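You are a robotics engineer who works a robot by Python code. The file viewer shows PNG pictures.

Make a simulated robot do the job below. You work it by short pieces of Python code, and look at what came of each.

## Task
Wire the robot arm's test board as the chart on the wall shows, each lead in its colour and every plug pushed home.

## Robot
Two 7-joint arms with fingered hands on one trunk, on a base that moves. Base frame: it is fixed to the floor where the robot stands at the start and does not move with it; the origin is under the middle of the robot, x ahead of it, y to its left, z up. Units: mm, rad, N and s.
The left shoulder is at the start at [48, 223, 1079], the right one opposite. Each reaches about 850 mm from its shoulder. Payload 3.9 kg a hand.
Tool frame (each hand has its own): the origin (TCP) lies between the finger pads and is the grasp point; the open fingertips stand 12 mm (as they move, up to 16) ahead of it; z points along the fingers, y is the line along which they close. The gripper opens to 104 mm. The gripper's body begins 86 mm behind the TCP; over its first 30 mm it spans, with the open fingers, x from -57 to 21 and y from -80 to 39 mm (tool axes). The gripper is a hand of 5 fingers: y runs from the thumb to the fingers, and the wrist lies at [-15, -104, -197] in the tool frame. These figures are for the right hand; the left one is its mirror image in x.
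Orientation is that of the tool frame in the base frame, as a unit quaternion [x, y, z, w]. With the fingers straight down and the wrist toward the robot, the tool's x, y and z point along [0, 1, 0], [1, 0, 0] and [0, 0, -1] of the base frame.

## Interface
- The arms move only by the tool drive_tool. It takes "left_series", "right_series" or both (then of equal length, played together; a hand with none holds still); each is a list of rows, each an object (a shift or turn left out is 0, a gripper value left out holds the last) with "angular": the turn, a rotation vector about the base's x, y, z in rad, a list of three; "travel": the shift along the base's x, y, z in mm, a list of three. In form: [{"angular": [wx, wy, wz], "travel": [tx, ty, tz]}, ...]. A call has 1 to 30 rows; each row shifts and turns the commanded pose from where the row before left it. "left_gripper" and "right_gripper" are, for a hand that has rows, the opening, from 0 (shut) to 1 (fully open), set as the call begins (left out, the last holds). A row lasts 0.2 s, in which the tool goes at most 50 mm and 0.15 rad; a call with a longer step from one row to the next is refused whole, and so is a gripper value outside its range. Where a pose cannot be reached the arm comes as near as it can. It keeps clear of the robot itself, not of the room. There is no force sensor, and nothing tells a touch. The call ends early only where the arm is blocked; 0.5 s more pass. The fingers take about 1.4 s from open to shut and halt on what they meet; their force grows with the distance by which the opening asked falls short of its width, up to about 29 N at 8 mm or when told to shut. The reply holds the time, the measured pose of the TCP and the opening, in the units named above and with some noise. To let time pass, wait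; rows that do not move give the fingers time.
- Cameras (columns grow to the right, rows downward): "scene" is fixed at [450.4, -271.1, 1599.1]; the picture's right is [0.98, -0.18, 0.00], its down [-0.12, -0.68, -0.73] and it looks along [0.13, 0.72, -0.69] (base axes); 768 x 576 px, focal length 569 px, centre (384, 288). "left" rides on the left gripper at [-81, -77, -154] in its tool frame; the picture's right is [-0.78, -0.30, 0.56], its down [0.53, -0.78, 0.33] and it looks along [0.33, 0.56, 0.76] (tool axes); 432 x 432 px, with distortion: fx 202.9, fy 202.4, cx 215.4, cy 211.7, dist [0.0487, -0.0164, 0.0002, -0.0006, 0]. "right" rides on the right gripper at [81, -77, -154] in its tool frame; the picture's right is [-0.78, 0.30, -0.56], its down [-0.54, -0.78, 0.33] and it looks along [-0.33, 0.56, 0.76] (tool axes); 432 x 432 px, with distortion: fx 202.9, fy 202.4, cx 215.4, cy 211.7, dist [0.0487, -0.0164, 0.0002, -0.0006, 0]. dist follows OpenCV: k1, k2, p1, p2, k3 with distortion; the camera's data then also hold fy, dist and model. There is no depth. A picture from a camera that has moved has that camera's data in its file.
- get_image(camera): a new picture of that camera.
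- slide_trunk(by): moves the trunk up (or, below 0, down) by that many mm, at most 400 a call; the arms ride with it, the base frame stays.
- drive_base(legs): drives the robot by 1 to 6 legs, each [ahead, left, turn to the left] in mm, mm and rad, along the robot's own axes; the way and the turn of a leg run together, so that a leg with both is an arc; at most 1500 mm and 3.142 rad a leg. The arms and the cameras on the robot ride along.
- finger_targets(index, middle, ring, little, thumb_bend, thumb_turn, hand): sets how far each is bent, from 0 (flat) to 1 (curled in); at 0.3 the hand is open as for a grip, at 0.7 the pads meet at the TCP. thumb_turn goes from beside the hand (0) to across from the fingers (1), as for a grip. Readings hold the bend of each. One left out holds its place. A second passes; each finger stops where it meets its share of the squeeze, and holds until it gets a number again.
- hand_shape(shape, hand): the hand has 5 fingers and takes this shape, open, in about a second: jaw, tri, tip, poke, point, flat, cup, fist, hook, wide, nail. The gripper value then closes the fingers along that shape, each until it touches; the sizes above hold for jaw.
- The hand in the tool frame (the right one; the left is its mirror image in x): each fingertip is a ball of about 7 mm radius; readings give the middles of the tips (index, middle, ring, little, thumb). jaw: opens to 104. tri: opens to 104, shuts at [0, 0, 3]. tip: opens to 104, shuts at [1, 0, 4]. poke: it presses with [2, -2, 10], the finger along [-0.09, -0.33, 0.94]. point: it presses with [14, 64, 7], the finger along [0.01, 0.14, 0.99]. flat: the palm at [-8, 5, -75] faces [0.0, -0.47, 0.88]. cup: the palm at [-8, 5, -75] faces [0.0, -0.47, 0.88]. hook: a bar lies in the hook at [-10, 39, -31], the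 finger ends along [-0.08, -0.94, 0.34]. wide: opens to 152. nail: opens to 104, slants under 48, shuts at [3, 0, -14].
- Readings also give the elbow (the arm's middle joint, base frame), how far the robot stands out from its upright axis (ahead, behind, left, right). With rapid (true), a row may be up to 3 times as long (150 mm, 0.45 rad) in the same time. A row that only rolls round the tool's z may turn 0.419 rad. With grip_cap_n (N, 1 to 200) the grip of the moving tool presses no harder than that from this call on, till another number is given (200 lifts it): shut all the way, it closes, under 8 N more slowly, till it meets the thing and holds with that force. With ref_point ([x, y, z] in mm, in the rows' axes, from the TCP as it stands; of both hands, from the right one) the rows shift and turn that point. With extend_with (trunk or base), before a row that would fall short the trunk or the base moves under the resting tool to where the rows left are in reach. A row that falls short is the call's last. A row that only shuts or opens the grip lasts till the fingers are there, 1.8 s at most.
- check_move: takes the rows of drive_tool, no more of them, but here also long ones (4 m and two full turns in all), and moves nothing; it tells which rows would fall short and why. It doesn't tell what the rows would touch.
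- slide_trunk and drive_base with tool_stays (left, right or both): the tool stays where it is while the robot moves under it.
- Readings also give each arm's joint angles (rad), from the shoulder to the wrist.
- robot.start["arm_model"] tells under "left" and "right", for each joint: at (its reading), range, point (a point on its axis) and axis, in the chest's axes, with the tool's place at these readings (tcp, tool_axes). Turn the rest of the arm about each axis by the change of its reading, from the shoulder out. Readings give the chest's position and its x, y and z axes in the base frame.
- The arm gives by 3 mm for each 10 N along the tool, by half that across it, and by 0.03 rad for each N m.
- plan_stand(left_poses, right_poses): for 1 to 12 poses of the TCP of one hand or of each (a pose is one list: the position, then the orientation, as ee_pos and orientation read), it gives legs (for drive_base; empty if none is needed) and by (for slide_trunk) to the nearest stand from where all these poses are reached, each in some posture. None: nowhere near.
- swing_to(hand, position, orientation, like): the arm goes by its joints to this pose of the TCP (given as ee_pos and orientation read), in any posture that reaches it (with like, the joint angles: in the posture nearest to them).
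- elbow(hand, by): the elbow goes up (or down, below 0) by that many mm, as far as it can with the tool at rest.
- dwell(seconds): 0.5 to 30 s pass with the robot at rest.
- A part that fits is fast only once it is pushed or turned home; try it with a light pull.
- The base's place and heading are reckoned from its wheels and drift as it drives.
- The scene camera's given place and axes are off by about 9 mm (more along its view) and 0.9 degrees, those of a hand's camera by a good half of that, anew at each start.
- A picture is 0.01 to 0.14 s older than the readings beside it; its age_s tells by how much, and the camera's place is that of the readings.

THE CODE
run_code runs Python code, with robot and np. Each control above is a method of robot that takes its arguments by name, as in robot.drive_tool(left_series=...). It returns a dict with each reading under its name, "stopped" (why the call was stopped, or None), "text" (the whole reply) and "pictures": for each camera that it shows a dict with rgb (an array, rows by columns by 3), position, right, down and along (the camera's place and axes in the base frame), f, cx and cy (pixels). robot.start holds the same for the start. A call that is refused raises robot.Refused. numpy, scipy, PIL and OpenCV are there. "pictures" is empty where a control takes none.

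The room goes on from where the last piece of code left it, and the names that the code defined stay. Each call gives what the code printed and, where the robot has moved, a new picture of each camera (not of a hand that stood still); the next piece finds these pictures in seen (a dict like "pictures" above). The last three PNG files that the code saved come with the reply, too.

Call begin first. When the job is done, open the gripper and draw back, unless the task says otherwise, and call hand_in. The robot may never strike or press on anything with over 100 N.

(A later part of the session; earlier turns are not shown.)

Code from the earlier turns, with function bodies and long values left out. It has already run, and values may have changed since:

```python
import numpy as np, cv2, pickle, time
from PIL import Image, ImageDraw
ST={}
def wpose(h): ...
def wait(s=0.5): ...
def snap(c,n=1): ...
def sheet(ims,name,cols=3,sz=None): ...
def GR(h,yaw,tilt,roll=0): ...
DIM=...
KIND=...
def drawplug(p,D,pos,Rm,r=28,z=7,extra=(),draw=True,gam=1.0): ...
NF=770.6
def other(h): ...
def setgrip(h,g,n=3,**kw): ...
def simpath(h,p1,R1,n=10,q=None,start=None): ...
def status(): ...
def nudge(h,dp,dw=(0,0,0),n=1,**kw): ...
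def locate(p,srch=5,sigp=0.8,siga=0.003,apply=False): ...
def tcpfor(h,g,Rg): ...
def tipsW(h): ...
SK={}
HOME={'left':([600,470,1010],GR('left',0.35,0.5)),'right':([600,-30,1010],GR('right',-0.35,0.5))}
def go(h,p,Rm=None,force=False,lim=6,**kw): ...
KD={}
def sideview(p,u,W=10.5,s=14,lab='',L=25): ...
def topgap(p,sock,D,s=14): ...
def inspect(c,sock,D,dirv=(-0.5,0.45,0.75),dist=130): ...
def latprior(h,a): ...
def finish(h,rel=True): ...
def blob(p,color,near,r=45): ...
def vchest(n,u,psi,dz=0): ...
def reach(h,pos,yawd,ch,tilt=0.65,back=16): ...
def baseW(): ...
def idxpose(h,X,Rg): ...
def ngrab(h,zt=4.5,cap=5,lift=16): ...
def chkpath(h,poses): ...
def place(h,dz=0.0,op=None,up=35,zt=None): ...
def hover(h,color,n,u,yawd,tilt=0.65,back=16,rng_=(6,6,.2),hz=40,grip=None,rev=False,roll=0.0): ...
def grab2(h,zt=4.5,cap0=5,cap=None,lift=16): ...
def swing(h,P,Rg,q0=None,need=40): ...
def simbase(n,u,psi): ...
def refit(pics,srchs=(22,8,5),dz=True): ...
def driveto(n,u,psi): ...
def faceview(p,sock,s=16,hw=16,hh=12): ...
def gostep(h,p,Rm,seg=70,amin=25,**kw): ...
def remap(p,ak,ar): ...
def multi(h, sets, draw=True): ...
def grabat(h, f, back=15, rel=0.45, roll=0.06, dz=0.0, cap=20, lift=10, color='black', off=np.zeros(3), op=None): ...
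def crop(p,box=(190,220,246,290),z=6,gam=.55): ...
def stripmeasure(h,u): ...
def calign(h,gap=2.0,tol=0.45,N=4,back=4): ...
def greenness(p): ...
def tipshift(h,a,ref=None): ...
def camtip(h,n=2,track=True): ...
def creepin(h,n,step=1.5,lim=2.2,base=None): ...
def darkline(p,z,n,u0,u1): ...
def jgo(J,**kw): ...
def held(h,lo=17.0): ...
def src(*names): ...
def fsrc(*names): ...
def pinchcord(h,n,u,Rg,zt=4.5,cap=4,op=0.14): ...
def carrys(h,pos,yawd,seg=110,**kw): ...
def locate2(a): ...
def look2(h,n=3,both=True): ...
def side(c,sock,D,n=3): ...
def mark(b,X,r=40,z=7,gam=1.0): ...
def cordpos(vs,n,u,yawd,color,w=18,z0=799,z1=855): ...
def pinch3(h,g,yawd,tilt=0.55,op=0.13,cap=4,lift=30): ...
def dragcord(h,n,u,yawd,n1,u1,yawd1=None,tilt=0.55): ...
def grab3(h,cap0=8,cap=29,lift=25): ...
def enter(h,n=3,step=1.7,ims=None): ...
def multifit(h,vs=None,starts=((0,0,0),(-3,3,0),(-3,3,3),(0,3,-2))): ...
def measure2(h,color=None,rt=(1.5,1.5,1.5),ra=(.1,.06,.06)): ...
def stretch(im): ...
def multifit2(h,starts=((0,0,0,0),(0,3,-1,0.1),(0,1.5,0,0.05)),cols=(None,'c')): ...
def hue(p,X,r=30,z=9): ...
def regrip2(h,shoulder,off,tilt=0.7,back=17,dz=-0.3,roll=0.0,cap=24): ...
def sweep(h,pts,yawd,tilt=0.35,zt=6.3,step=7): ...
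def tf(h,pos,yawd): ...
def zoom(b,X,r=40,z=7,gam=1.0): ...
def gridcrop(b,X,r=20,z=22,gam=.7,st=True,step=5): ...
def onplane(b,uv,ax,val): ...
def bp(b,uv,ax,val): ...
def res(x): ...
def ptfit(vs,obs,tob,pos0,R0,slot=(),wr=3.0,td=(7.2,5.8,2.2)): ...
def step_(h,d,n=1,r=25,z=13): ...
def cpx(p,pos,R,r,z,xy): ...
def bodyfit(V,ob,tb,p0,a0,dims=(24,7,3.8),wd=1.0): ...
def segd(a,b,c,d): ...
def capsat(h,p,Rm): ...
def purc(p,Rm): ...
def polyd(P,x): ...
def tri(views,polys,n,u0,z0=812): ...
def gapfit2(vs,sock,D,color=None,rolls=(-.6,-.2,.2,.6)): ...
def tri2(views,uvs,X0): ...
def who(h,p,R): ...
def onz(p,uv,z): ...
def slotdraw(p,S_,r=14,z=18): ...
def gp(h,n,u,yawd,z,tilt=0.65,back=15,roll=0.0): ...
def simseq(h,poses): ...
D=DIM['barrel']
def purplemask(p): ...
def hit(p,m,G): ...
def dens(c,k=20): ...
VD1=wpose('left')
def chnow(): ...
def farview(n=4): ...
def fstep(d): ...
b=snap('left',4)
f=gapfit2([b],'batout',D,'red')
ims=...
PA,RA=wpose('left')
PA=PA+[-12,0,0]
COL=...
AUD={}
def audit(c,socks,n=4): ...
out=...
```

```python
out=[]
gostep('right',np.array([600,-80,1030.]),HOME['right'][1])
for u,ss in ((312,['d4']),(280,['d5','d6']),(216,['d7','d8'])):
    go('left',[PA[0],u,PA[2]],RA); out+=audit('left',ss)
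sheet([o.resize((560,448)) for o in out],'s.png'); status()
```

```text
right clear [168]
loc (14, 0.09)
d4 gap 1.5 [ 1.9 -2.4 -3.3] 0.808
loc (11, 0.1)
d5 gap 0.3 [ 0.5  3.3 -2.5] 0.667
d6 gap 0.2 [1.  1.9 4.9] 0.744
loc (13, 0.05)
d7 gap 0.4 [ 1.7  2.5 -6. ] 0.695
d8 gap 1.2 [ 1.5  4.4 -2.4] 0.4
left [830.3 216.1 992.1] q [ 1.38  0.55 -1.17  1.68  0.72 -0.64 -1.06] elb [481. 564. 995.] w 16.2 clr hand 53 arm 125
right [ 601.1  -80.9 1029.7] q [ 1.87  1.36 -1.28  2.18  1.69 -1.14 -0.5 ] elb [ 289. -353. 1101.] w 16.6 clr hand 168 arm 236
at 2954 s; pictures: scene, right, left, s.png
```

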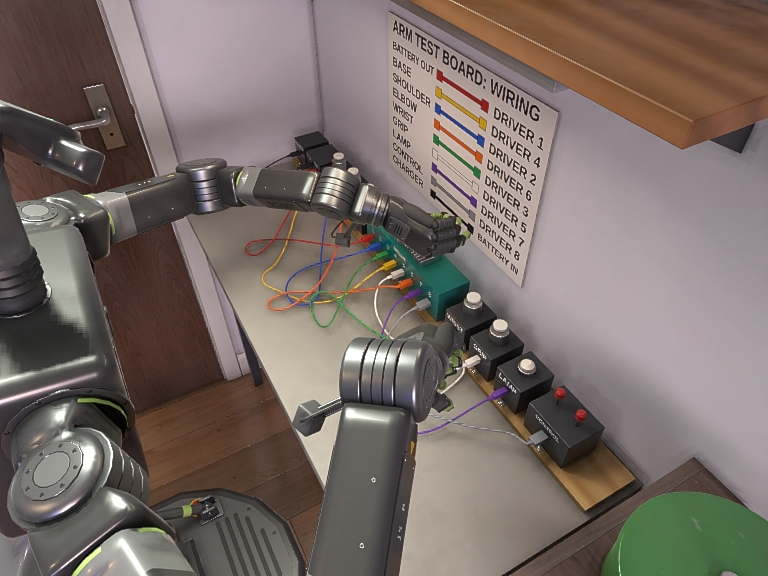

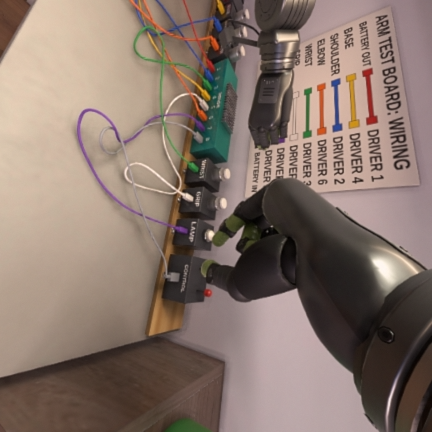

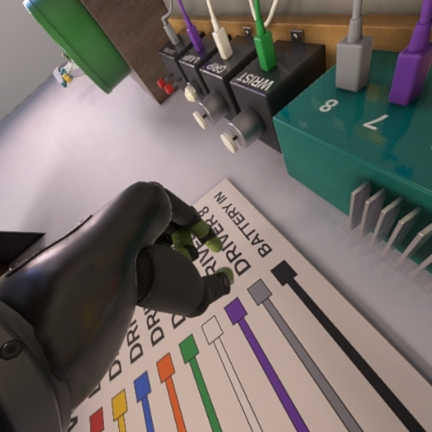

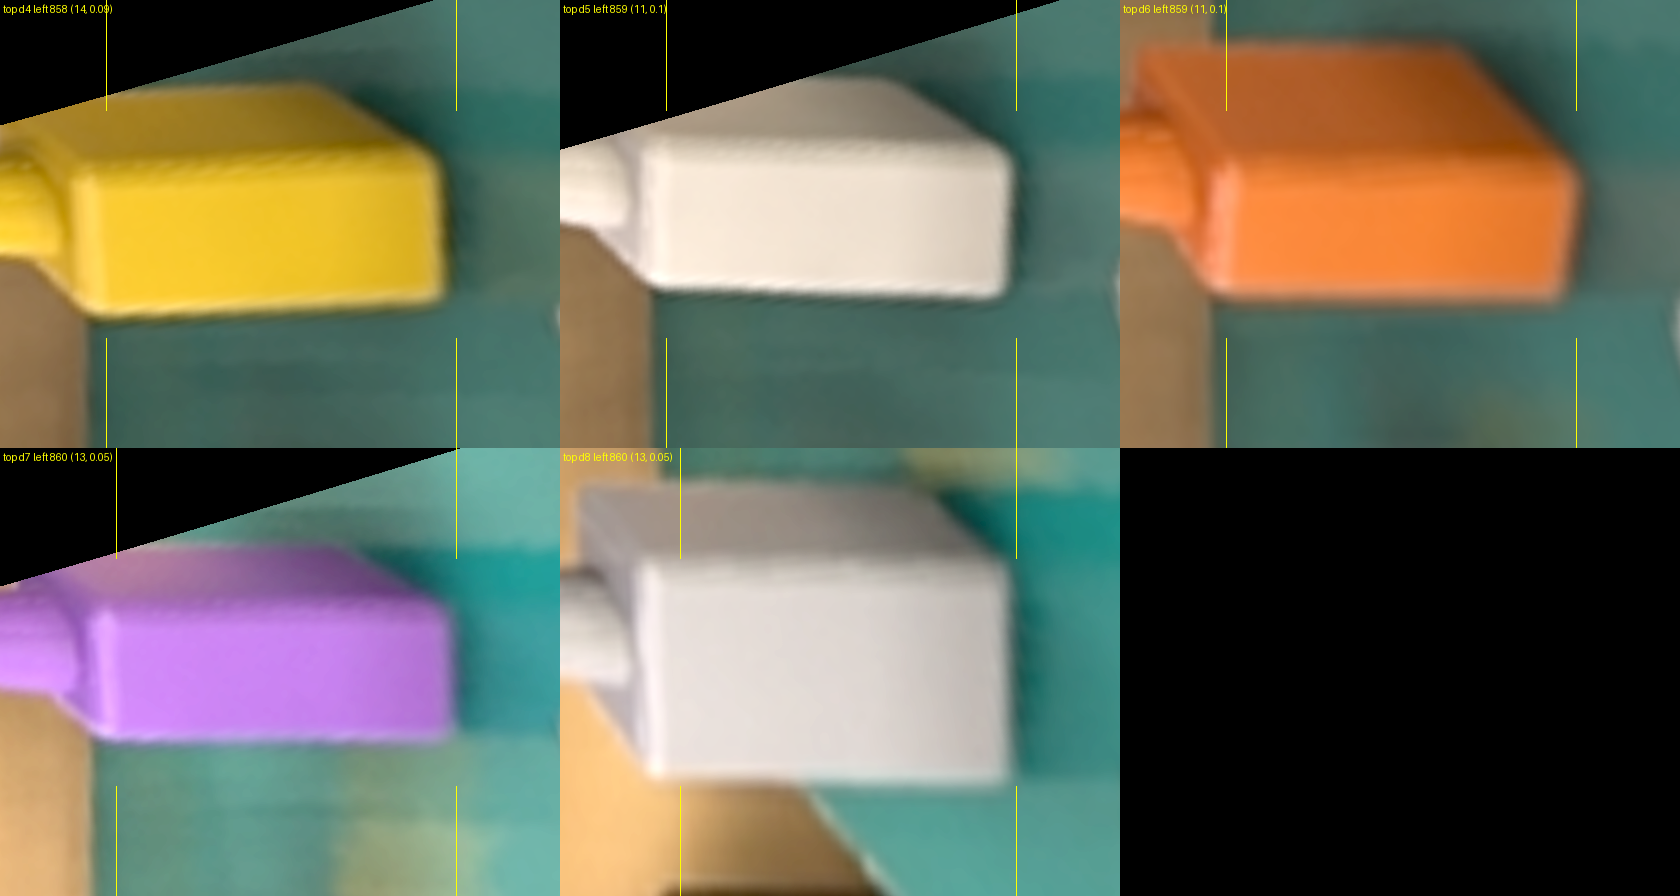

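```python
def vleft(s_): return VD1[0]+[0,SK[s_][1]-SK['d1'][1],0],VD1[1]
print(VD1[0].round(0))
for s_ in ('d8','d4','d3','d2','shoulder','base'):
    s=simpath('left',*vleft(s_)); print(s_,{k:(v if k!='q' else np.round(v,2).tolist()) for k,v in s.items()})
```

```text
[845. 448. 956.]
d8 {'hand': 30, 'tips': 20, 'arm': 78, 'pair': 243, 'err': 0.001, 'q': [1.2, 0.48, -0.88, 1.18, 2.24, -0.75, -2.23]}
d4 {'hand': 30, 'tips': 20, 'arm': 94, 'pair': 253, 'err': 0.001, 'q': [1.21, 0.66, -0.83, 1.06, 2.43, -0.99, -2.38]}
d3 {'hand': 30, 'tips': 20, 'arm': 100, 'pair': 256, 'err': 0.001, 'q': [1.22, 0.69, -0.83, 1.0, 2.47, -1.07, -2.42]}
d2 {'hand': 30, 'tips': 20, 'arm': 105, 'pair': 259, 'err': 0.001, 'q': [1.24, 0.71, -0.83, 0.92, 2.5, -1.15, -2.45]}
shoulder {'hand': 35, 'tips': 23, 'arm': 126, 'pair': 274, 'err': 0.281, 'q': [1.54, 0.64, -0.55, 0.06, 2.14, -1.81, -2.68]}
base {'hand': 31, 'tips': 24, 'arm': 99, 'pair': 281, 'err': 0.516, 'q': [1.31, 0.79, -0.17, 0.45, 1.99, -1.87, -2.45]}
at 2954 s; pictures: none, as the robot has not moved
```

```python
def graze(c,s_,r=30,z=9):
    wait(0.6); b=snap(c,4); b['loc']=locate(b,apply=True); D_=DIM[KIND[COL[s_]]]
    f=gapfit2([b],s_,D_,COL[s_],rolls=(-.6,-.2,.2,.6) if D_['ph'] is None else (0,)); AUD[s_+'g']=(round(NF-f['pos'][0],1),b)
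    im=gridcrop(b,SK[s_]-[5,0,0],r=r,z=z); ImageDraw.Draw(im).text((30,20),s_,fill=(255,255,255)); return im
out=[]
go('left',PA*[1,0,1]+[-25,225,5],RA)
for s_ in ('d8','d5','d4','d3','d2','d1'):
    go('left',*vleft(s_)); out.append(graze('left',s_,z=8))
print(AUD['d1g'][1]['position'].round(0)); sheet(out,'s.png')
```

```text
d8 gap -2.3 [ 0.4  2.9 -5.1] 0.434
d5 gap 0.5 [-2.5  0.9 -3.5] 0.543
d4 gap 1.2 [-0.5 -1.  -1.5] 0.749
d3 gap 0.3 [ 0.1 -0.1  5.5] 0.682
d2 gap -1.9 [-2.  -0.5 -7.9] 0.728
d1 gap 0.1 [ 4.   0.6 -7.4] 0.755
[711. 572. 918.]
at 2963 s; pictures: scene, left, s.png
```

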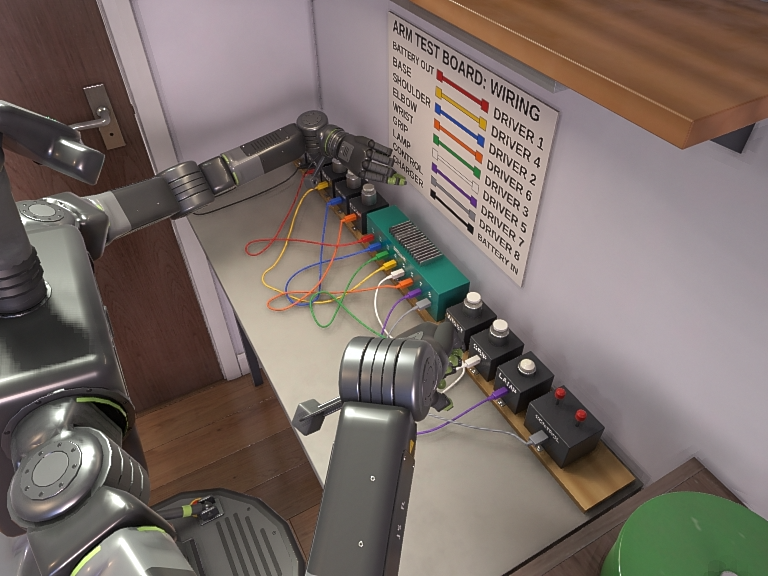

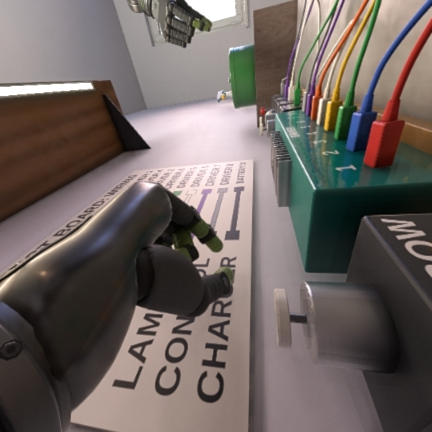

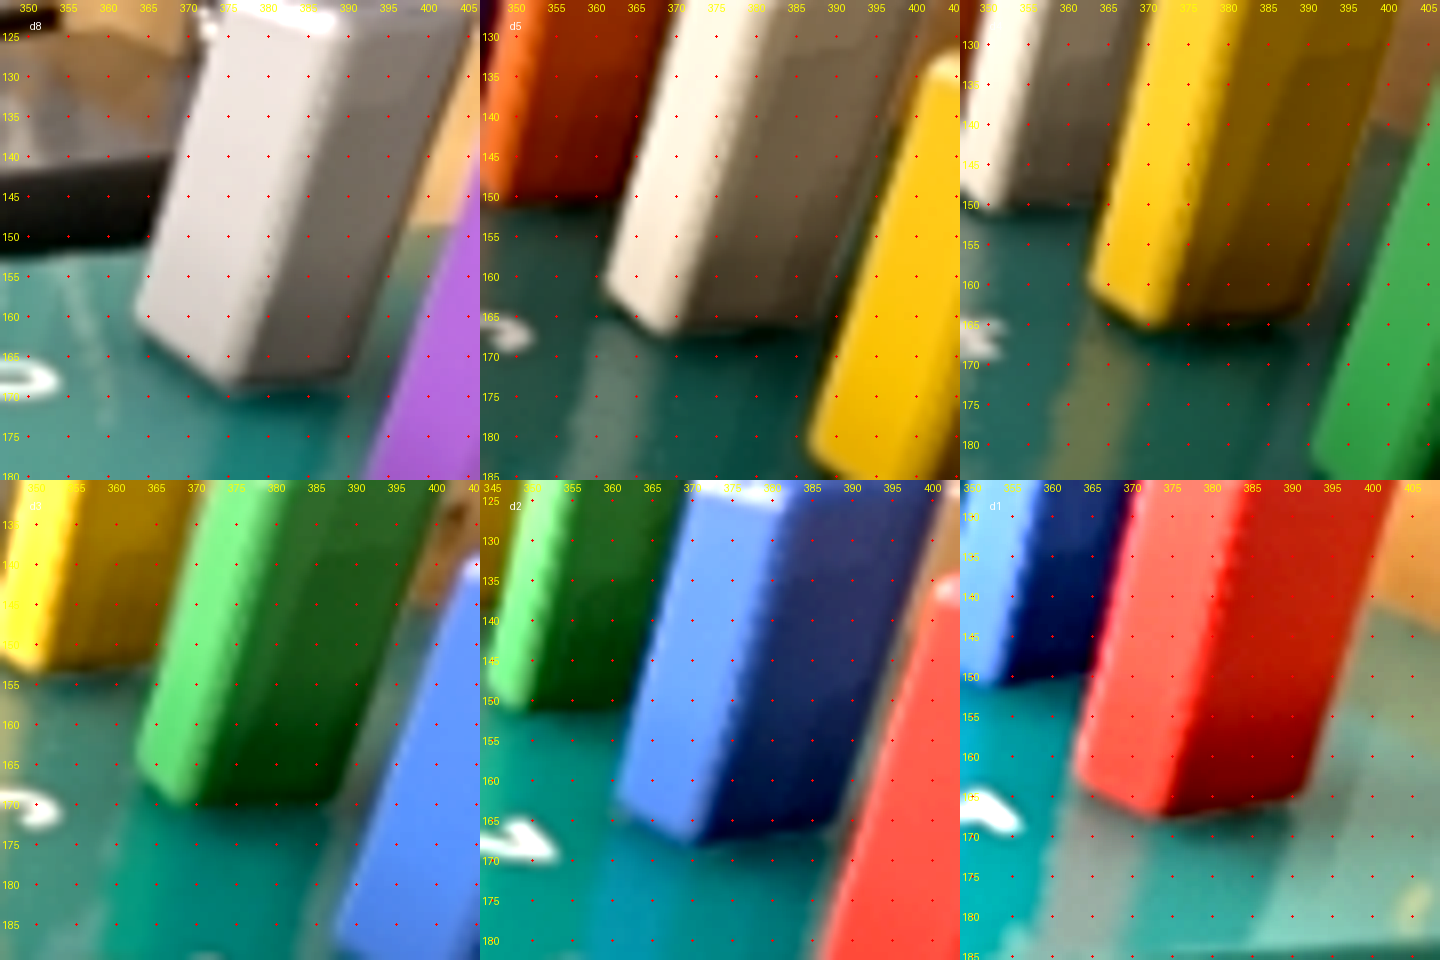

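```python
fsrc('latprior')
h='right'; sock='d4'; D=DIM['barrel']; S=SK[sock]; KD[h]=dict(D=D,sock=sock,color='yellow',back=16)
go('left',*vleft(sock))
Rg=GR(h,0,0.7,0.02); setgrip(h,(D['W']+5)/104,3)
gostep(h,tcpfor(h,S+[-80,0,110],Rg),Rg)
print(simpath(h,tcpfor(h,S+[-18,0,22],Rg),Rg))
go(h,tcpfor(h,S+[-30,0,40],Rg),Rg,step=14); go(h,tcpfor(h,S+[-18,0,22],Rg),Rg,step=8); wait(0.6)
vs=look2(h); lp=latprior(h,vs[0]); off=lp[0]-tipsW(h).mean(0); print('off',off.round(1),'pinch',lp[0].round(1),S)
f=gapfit2(vs,sock,D,'yellow')
sheet([drawplug(p,D,f['pos'],f['R'],r=45,z=7,extra=[lp[0]],gam=.7) for p in vs],'s.png'); status()
```

```text
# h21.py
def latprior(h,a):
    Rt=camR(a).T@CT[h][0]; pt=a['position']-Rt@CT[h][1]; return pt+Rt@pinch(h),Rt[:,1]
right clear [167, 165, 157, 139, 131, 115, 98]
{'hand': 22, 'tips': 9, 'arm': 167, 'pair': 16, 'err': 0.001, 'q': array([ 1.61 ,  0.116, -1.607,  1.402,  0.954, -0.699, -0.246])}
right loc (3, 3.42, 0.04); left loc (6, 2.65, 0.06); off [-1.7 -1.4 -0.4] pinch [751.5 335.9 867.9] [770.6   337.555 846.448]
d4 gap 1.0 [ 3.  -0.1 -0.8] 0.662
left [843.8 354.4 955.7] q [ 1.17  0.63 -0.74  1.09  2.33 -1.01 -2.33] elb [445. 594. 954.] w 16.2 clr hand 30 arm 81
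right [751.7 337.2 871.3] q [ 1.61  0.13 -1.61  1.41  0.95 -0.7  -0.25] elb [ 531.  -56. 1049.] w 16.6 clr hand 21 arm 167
at 2977 s; pictures: scene, right, left, s.png
```

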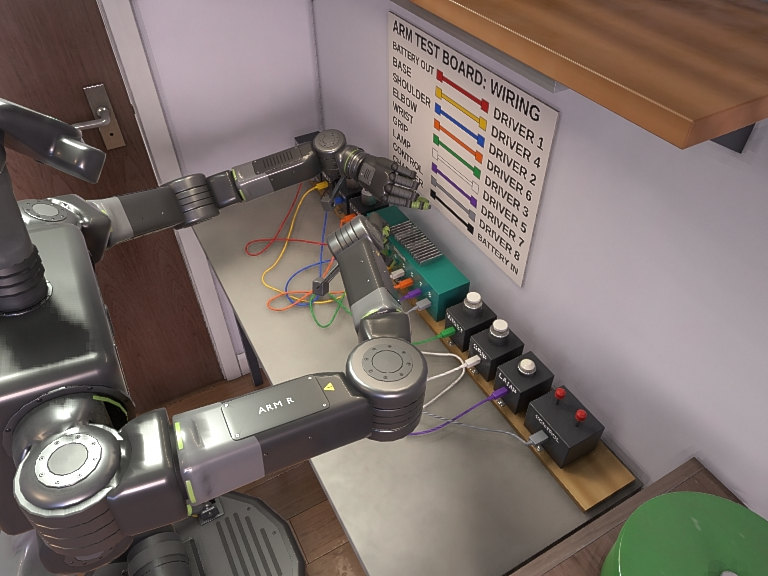

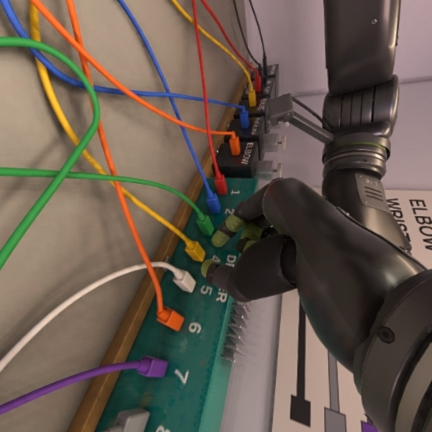

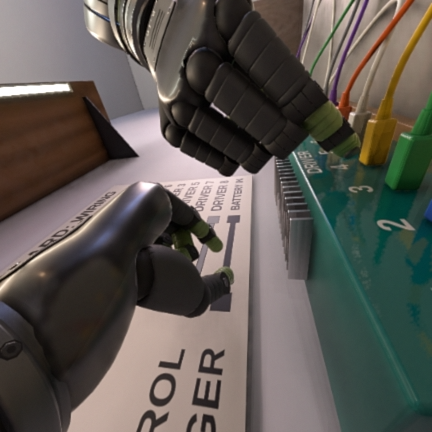

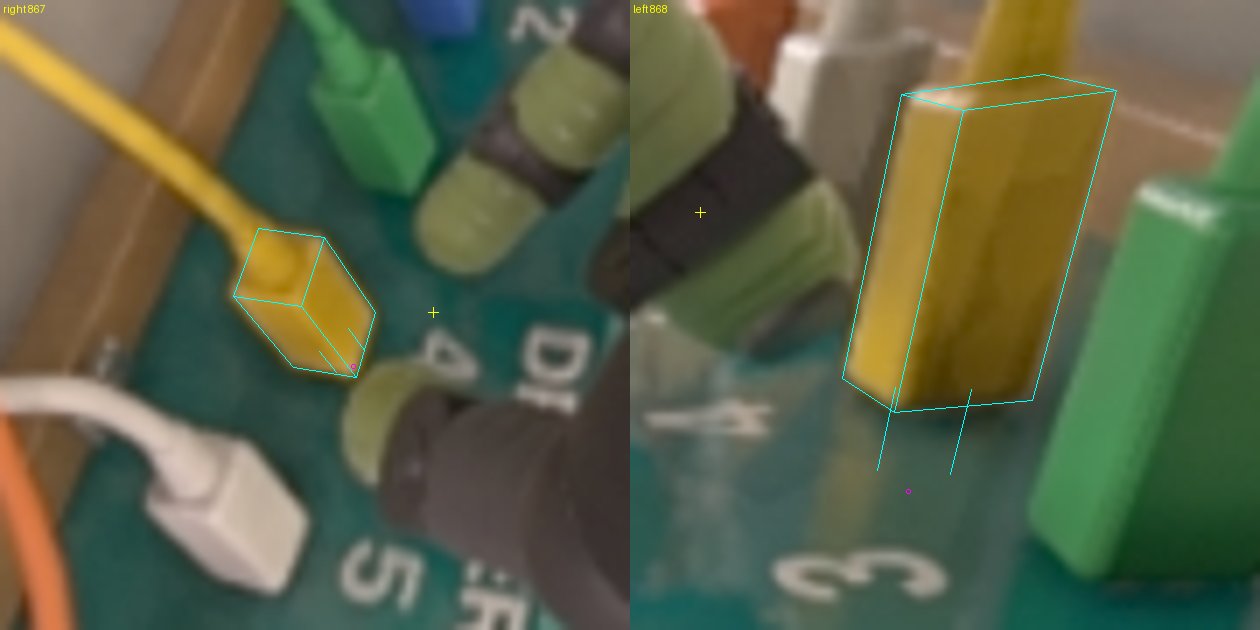

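```python
def descend(h,S,off,back=17.3,dz=0.9,du=0.0):
    g=S+[-back,du,dz]-off; t=tipsW(h).mean(0); nudge(h,(g-t)*[1,1,0.55],n=3); t=tipsW(h).mean(0); nudge(h,(g-t)*[.6,.6,1],n=3); wait(0.5)
    vs=look2(h); lp=latprior(h,vs[0]); print('pinch-S',(lp[0]-S).round(1),'tips',(tipsW(h)+off-S).round(1).tolist()); return vs,lp
vs,lp=descend(h,S,off)
sheet([gridcrop(vs[0],S-[15,0,0],r=50,z=6),gridcrop(vs[1],S-[10,0,0],r=50,z=6)],'s.png')
```

```text
right loc (2, 0.03, 0.02); left loc (6, 2.67, 0.06); pinch-S [-16.4   0.    1.4] tips [[-16.5, 15.2, 1.6], [-16.3, -15.6, 2.3]]
at 2980 s; pictures: scene, right, s.png
```

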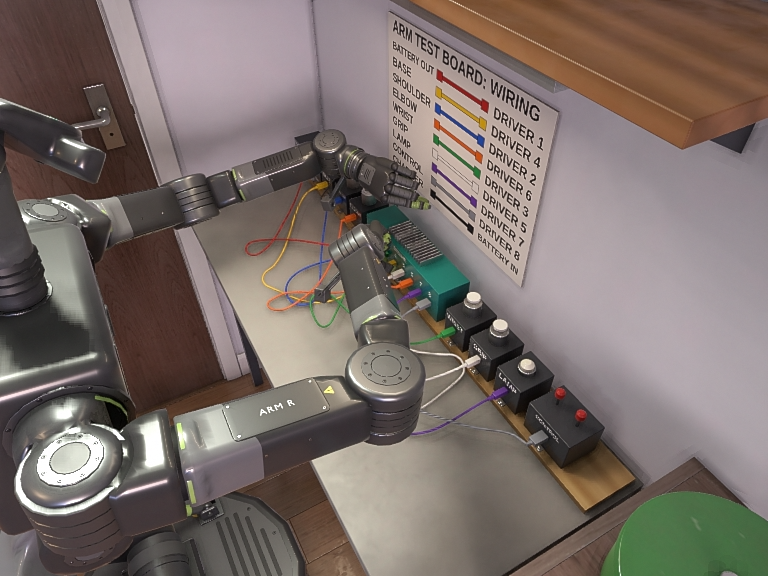

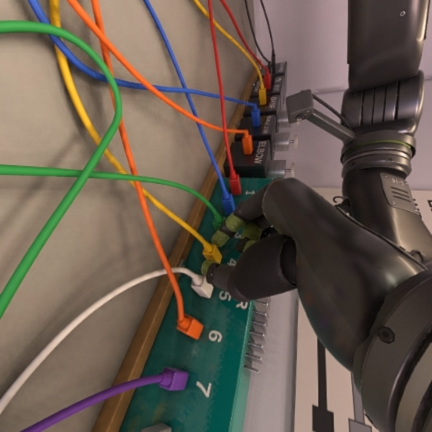

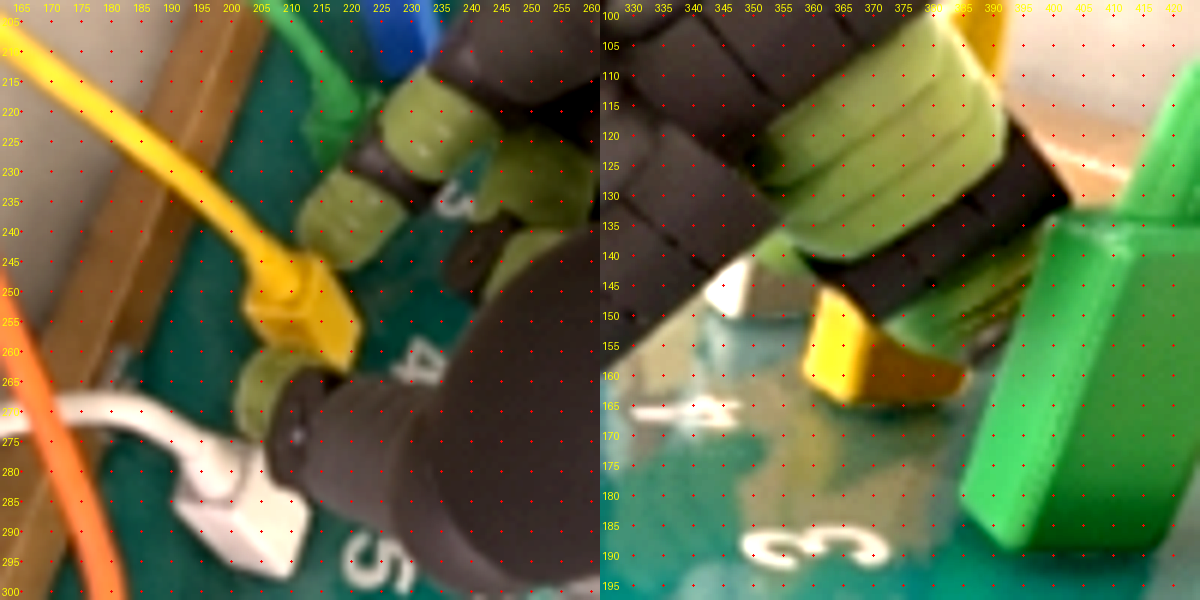

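```python
def repush(h,S,steps,cap=24,du=0.0,r=28,z=8):
    o=other(h); out=[]
    def shot():
        wait(0.5); b=snap(o,3); locate(b,apply=True); print(tipsW(h).mean(0).round(1),ST[h+'_fingertips'][0],ST[h+'_fingertips'][4]); out.append(gridcrop(b,S-[5,0,0],r=r,z=z))
    if cap:
        setgrip(h,0.0,7,grip_cap_n=8); setgrip(h,0.0,2,grip_cap_n=16); setgrip(h,0.0,2,grip_cap_n=cap); shot()
    for s_ in steps: nudge(h,[s_,du,0]); shot()
    return out
out=repush(h,S,[2,2,2],du=-0.3); sheet(out,'s.png')
```

```text
[754.6 338.4 848.2] [2.1, 8.9, 3.8] [0.4, -10.1, 2.2]
[754.7 338.3 848.7] [2.1, 8.9, 3.8] [1.0, -10.5, 1.6]
[756.7 339.9 848.1] [2.1, 8.9, 3.8] [1.7, -10.6, 2.3]
[757.1 339.8 848.4] [2.1, 8.9, 3.8] [1.7, -10.6, 2.3]
at 2987 s; pictures: scene, right, s.png
```

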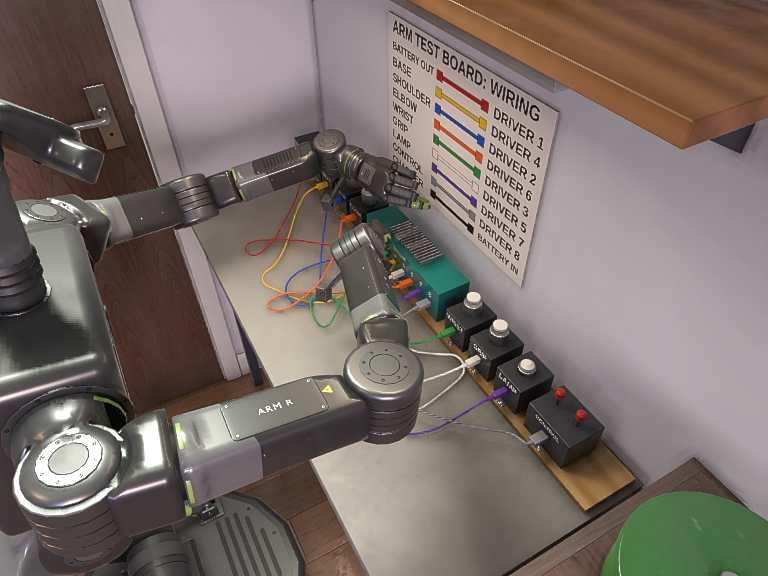

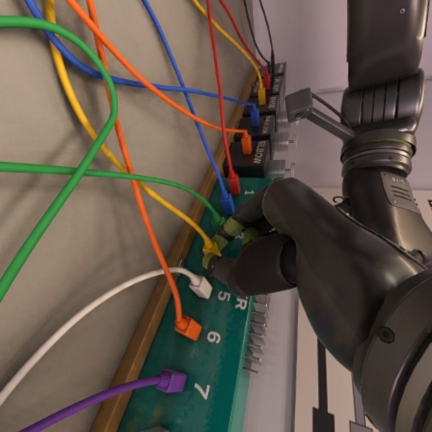

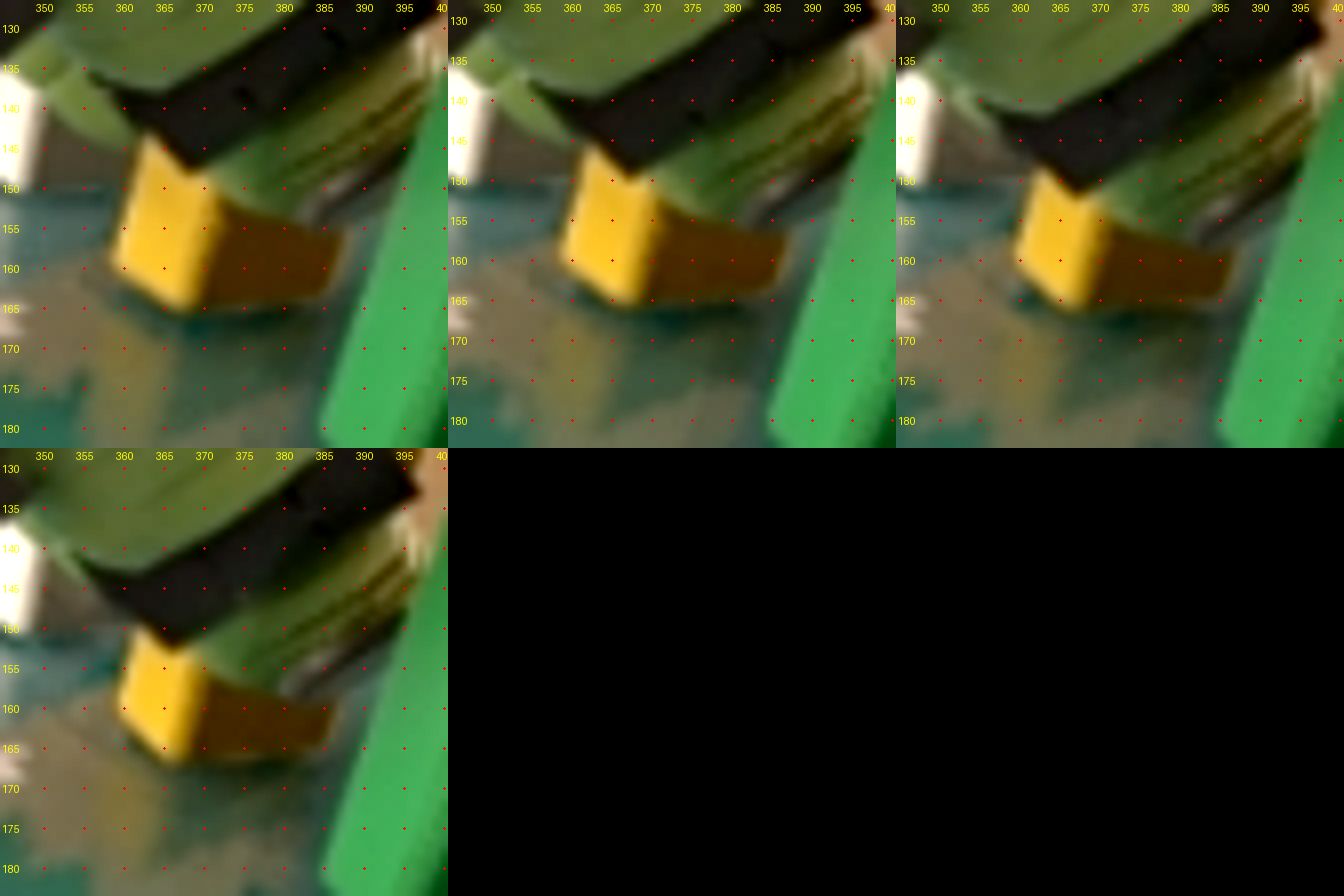

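```python
setgrip(h,0.0,2,grip_cap_n=28)
out=[]
for d in ([0,-2,-0.6],[1.5,-0.8,-0.4],[1.5,-0.3,0]):
    nudge(h,d); wait(0.5); b=snap('left',3); locate(b,apply=True); print(tipsW(h).mean(0).round(1),ST[h+'_fingertips'][0],ST[h+'_fingertips'][4]); out.append(gridcrop(b,S-[5,0,0],r=28,z=10))
sheet(out,'s.png')
```

```text
[754.9 338.1 848.6] [2.1, 8.9, 3.8] [1.3, -9.4, 1.2]
[755.3 338.7 848.1] [2.1, 8.9, 3.8] [1.3, -9.4, 1.2]
[755.7 338.6 848.2] [2.1, 8.9, 3.8] [1.3, -9.4, 1.2]
at 2990 s; pictures: scene, s.png
```

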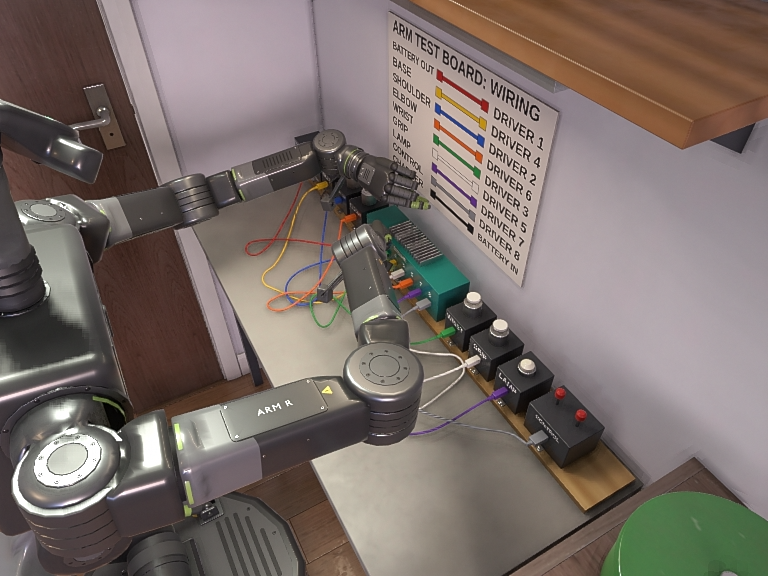

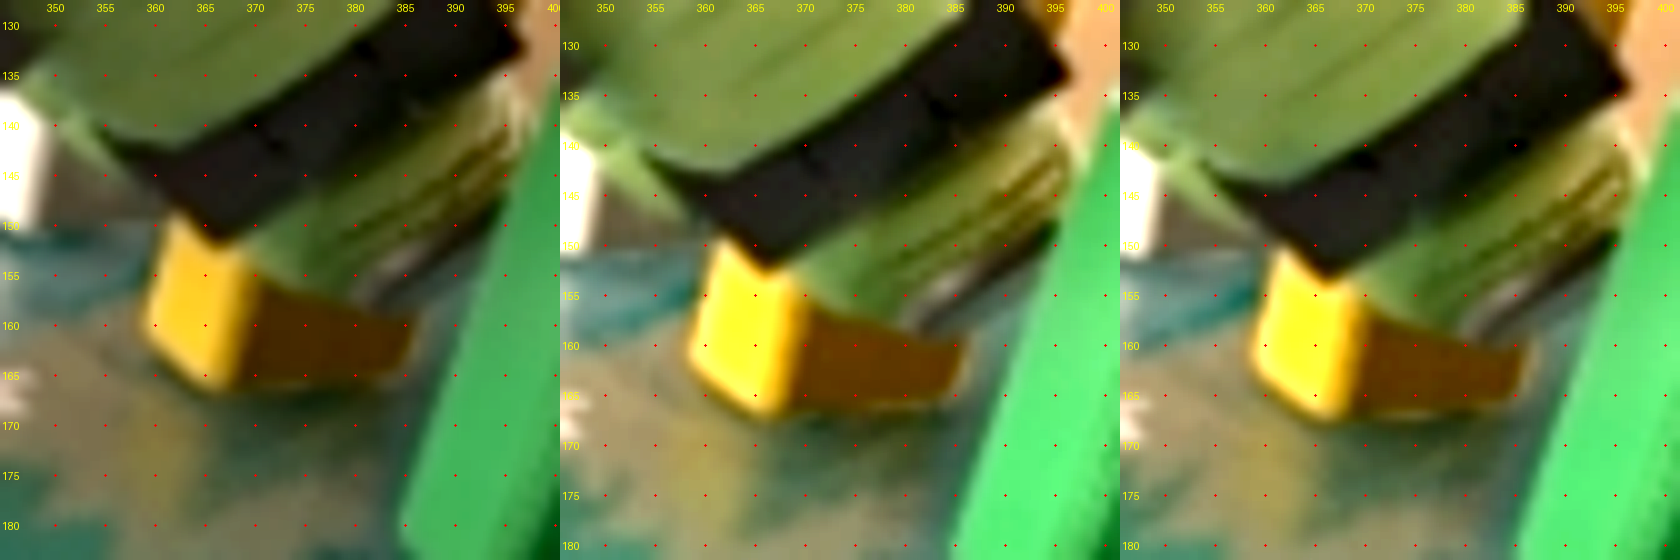

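```python
def letgo(h,back,du=0.0,dz=0.0):
    D=KD[h]['D']; nudge(h,[-back,du,dz],n=2); setgrip(h,(D['W']+5)/104,6); nudge(h,[-3,0,16],n=3); nudge(h,[-14,0,20],n=2); wait(0.5)
letgo(h,7,du=3,dz=0.7)
vs=look2(h); 
for s_ in ('d4','d3','d5'): gapfit2(vs,s_,D,COL[s_])
sheet([gridcrop(vs[1],S-[5,0,0],r=30,z=10),gridcrop(AUD['d4g'][1],S-[5,0,0],r=30,z=10)],'s.png')
```

```text
right loc (5, 1.96, 0.05); left loc (14, 0.08, 0.08); d4 gap 0.2 [-0.2 -0.5 -1.9] 0.688
d3 gap 0.5 [0.1 2.1 6.7] 0.564
d5 gap 0.8 [2.  2.5 4.3] 0.495
at 2996 s; pictures: scene, right, s.png
```

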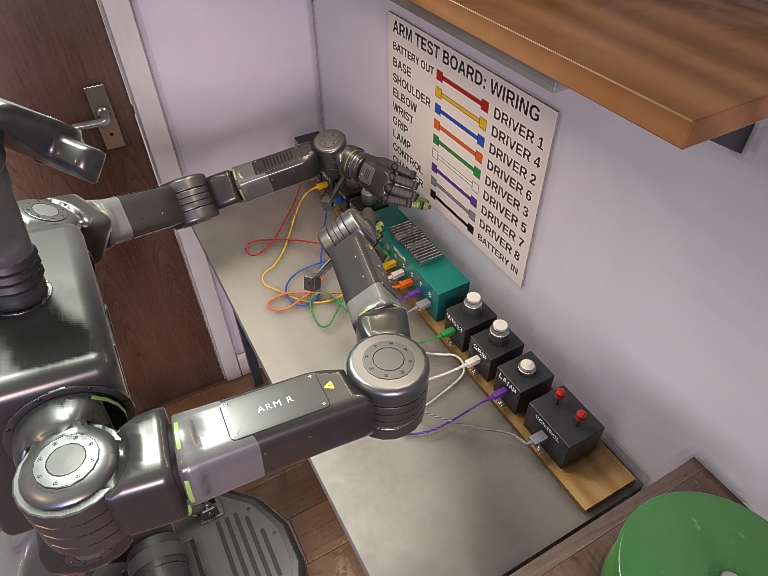

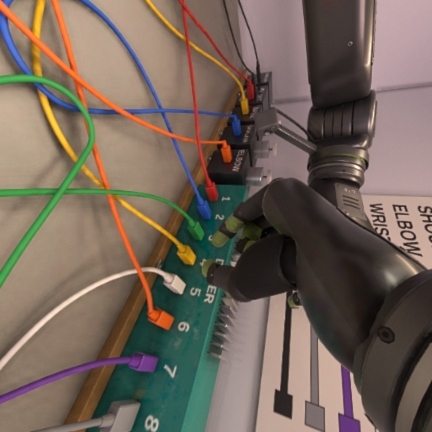

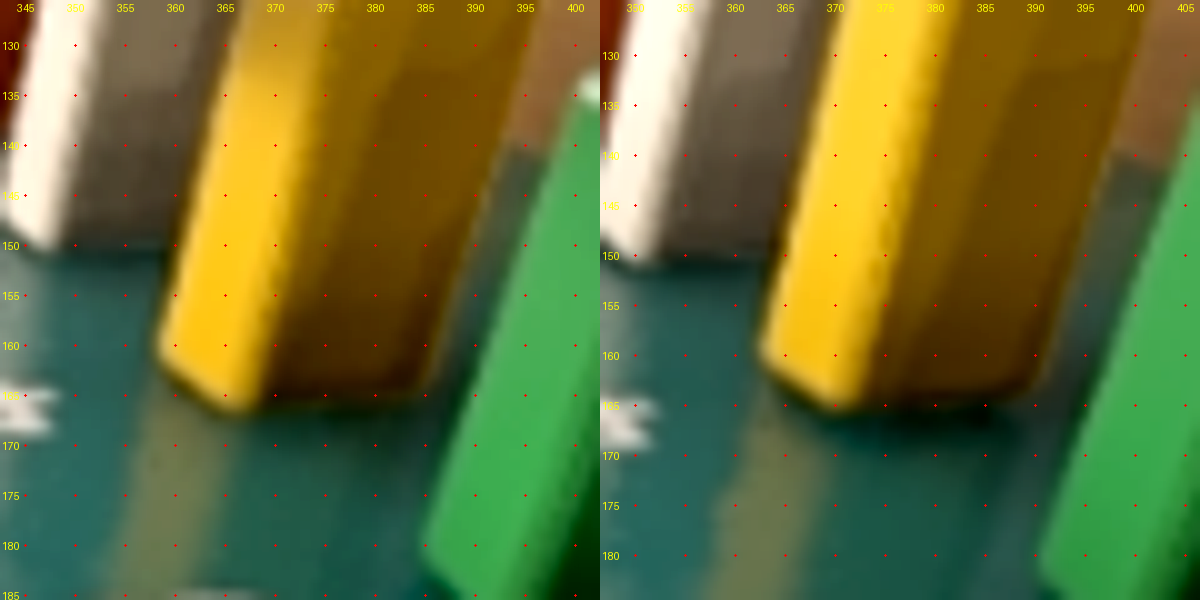

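```python
p,Rm=wpose('right'); go('right',p+[-70,-70,80],Rm); gostep('right',np.array([600,-80,1030.]),HOME['right'][1])
def graze(c,s_,r=30,z=9):
    wait(0.6); b=snap(c,4); l=locate2(b); D_=DIM[KIND[COL[s_]]]; print(b.get('loc') and b['loc']['n'],end=' ')
    f=gapfit2([b],s_,D_,COL[s_],rolls=(-.6,-.2,.2,.6) if D_['ph'] is None else (0,)); AUD[s_+'g']=(round(NF-f['pos'][0],1),b)
    im=gridcrop(b,SK[s_]-[3,0,0],r=r,z=z); ImageDraw.Draw(im).text((30,20),s_,fill=(255,255,255)); return im
out=[]
for s_ in ('d2','d3','d5','d6','d7','d8'):
    go('left',*vleft(s_)); out.append(graze('left',s_,r=22,z=11))
sheet(out,'s.png')
```

```text
right clear [132, 145, 162, 170, 167, 165]
None d2 gap 0.3 [-0.5 -0.4 -6.4] 0.72
None d3 gap 0.3 [0.  0.1 7. ] 0.708
None d5 gap 0.4 [-0.5  1.7 -1.5] 0.503
None d6 gap 1.0 [-5.  -2.6  6.8] 0.739
None d7 gap 0.5 [-0.8 -1.5  0.9] 0.703
None d8 gap 1.2 [ 0.6  2.1 -3.9] 0.455
at 3012 s; pictures: scene, right, left, s.png
```

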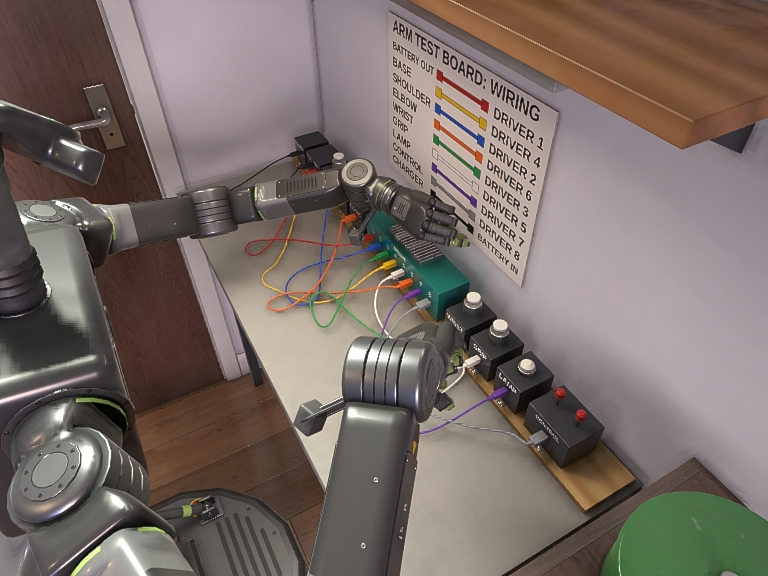

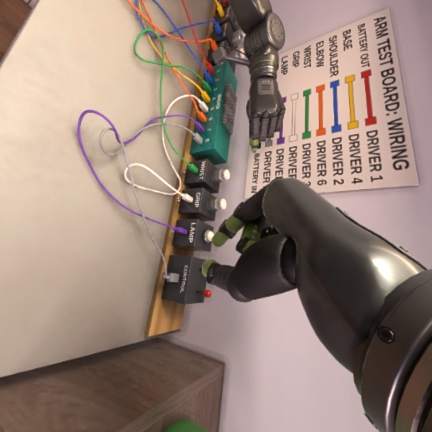

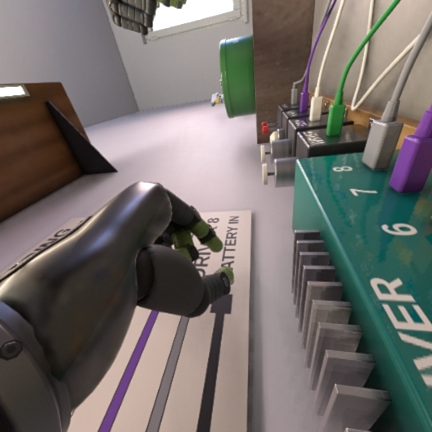

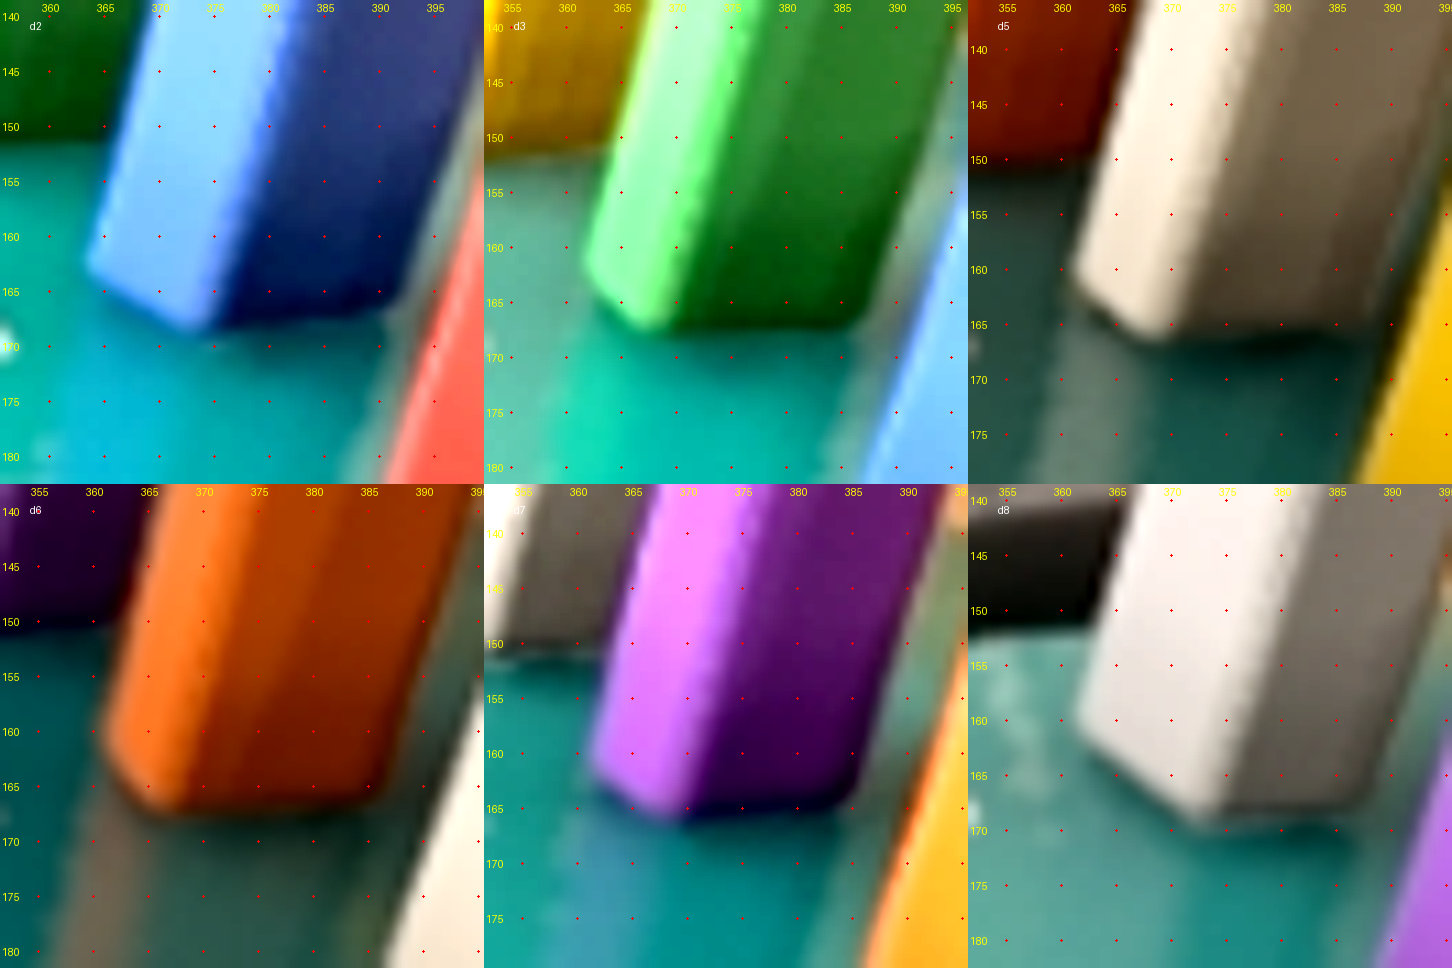

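```python
def straddle(h,sock,tilt=0.7,roll=None,viewer=True):
    D=DIM[KIND[COL[sock]]]; S=SK[sock]; KD[h]=dict(D=D,sock=sock,color=COL[sock],back=16)
    Rg=GR(h,0,tilt,(0.02 if h=='right' else -0.02) if roll is None else roll); setgrip(h,(D['W']+5)/104,3)
    gostep(h,tcpfor(h,S+[-80,0,100],Rg),Rg)
    go(h,tcpfor(h,S+[-30,0,40],Rg),Rg,step=14); go(h,tcpfor(h,S+[-18,0,22],Rg),Rg,step=8); wait(0.6)
    vs=look2(h,both=viewer); lp=latprior(h,vs[0]); off=lp[0]-tipsW(h).mean(0); print('off',off.round(1),'pinch-S',(lp[0]-S).round(1))
    f=gapfit2(vs,sock,D,COL[sock],rolls=(-.6,-.2,.2,.6) if D['ph'] is None else (0,))
    return D,S,off,f,[drawplug(p,D,f['pos'],f['R'],r=45,z=7,extra=[lp[0]],gam=.7) for p in vs]
h='right'; D,S,off,f,ims=straddle(h,'d8',roll=0.04); sheet(ims,'s.png'); status()
```

```text
right clear [166, 160, 135, 116, 92]
right loc (14, 0.78, 0.08); left loc (3, 0.12, 0.06); off [-2.  -1.2  0.3] pinch-S [-19.5  -2.4  22. ]
d8 gap 0.8 [ 2.8  2.  -1.5] 0.376
left [844.8 225.4 955.6] q [ 1.2   0.48 -0.87  1.2   2.22 -0.74 -2.2 ] elb [472. 548. 948.] w 16.2 clr hand 29 arm 76
right [750.5 209.5 871.3] q [ 1.58  0.5  -1.58  1.68  1.03 -0.65 -0.38] elb [ 502. -173. 1048.] w 17.8 clr hand 22 arm 86
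at 3023 s; pictures: scene, right, s.png
```

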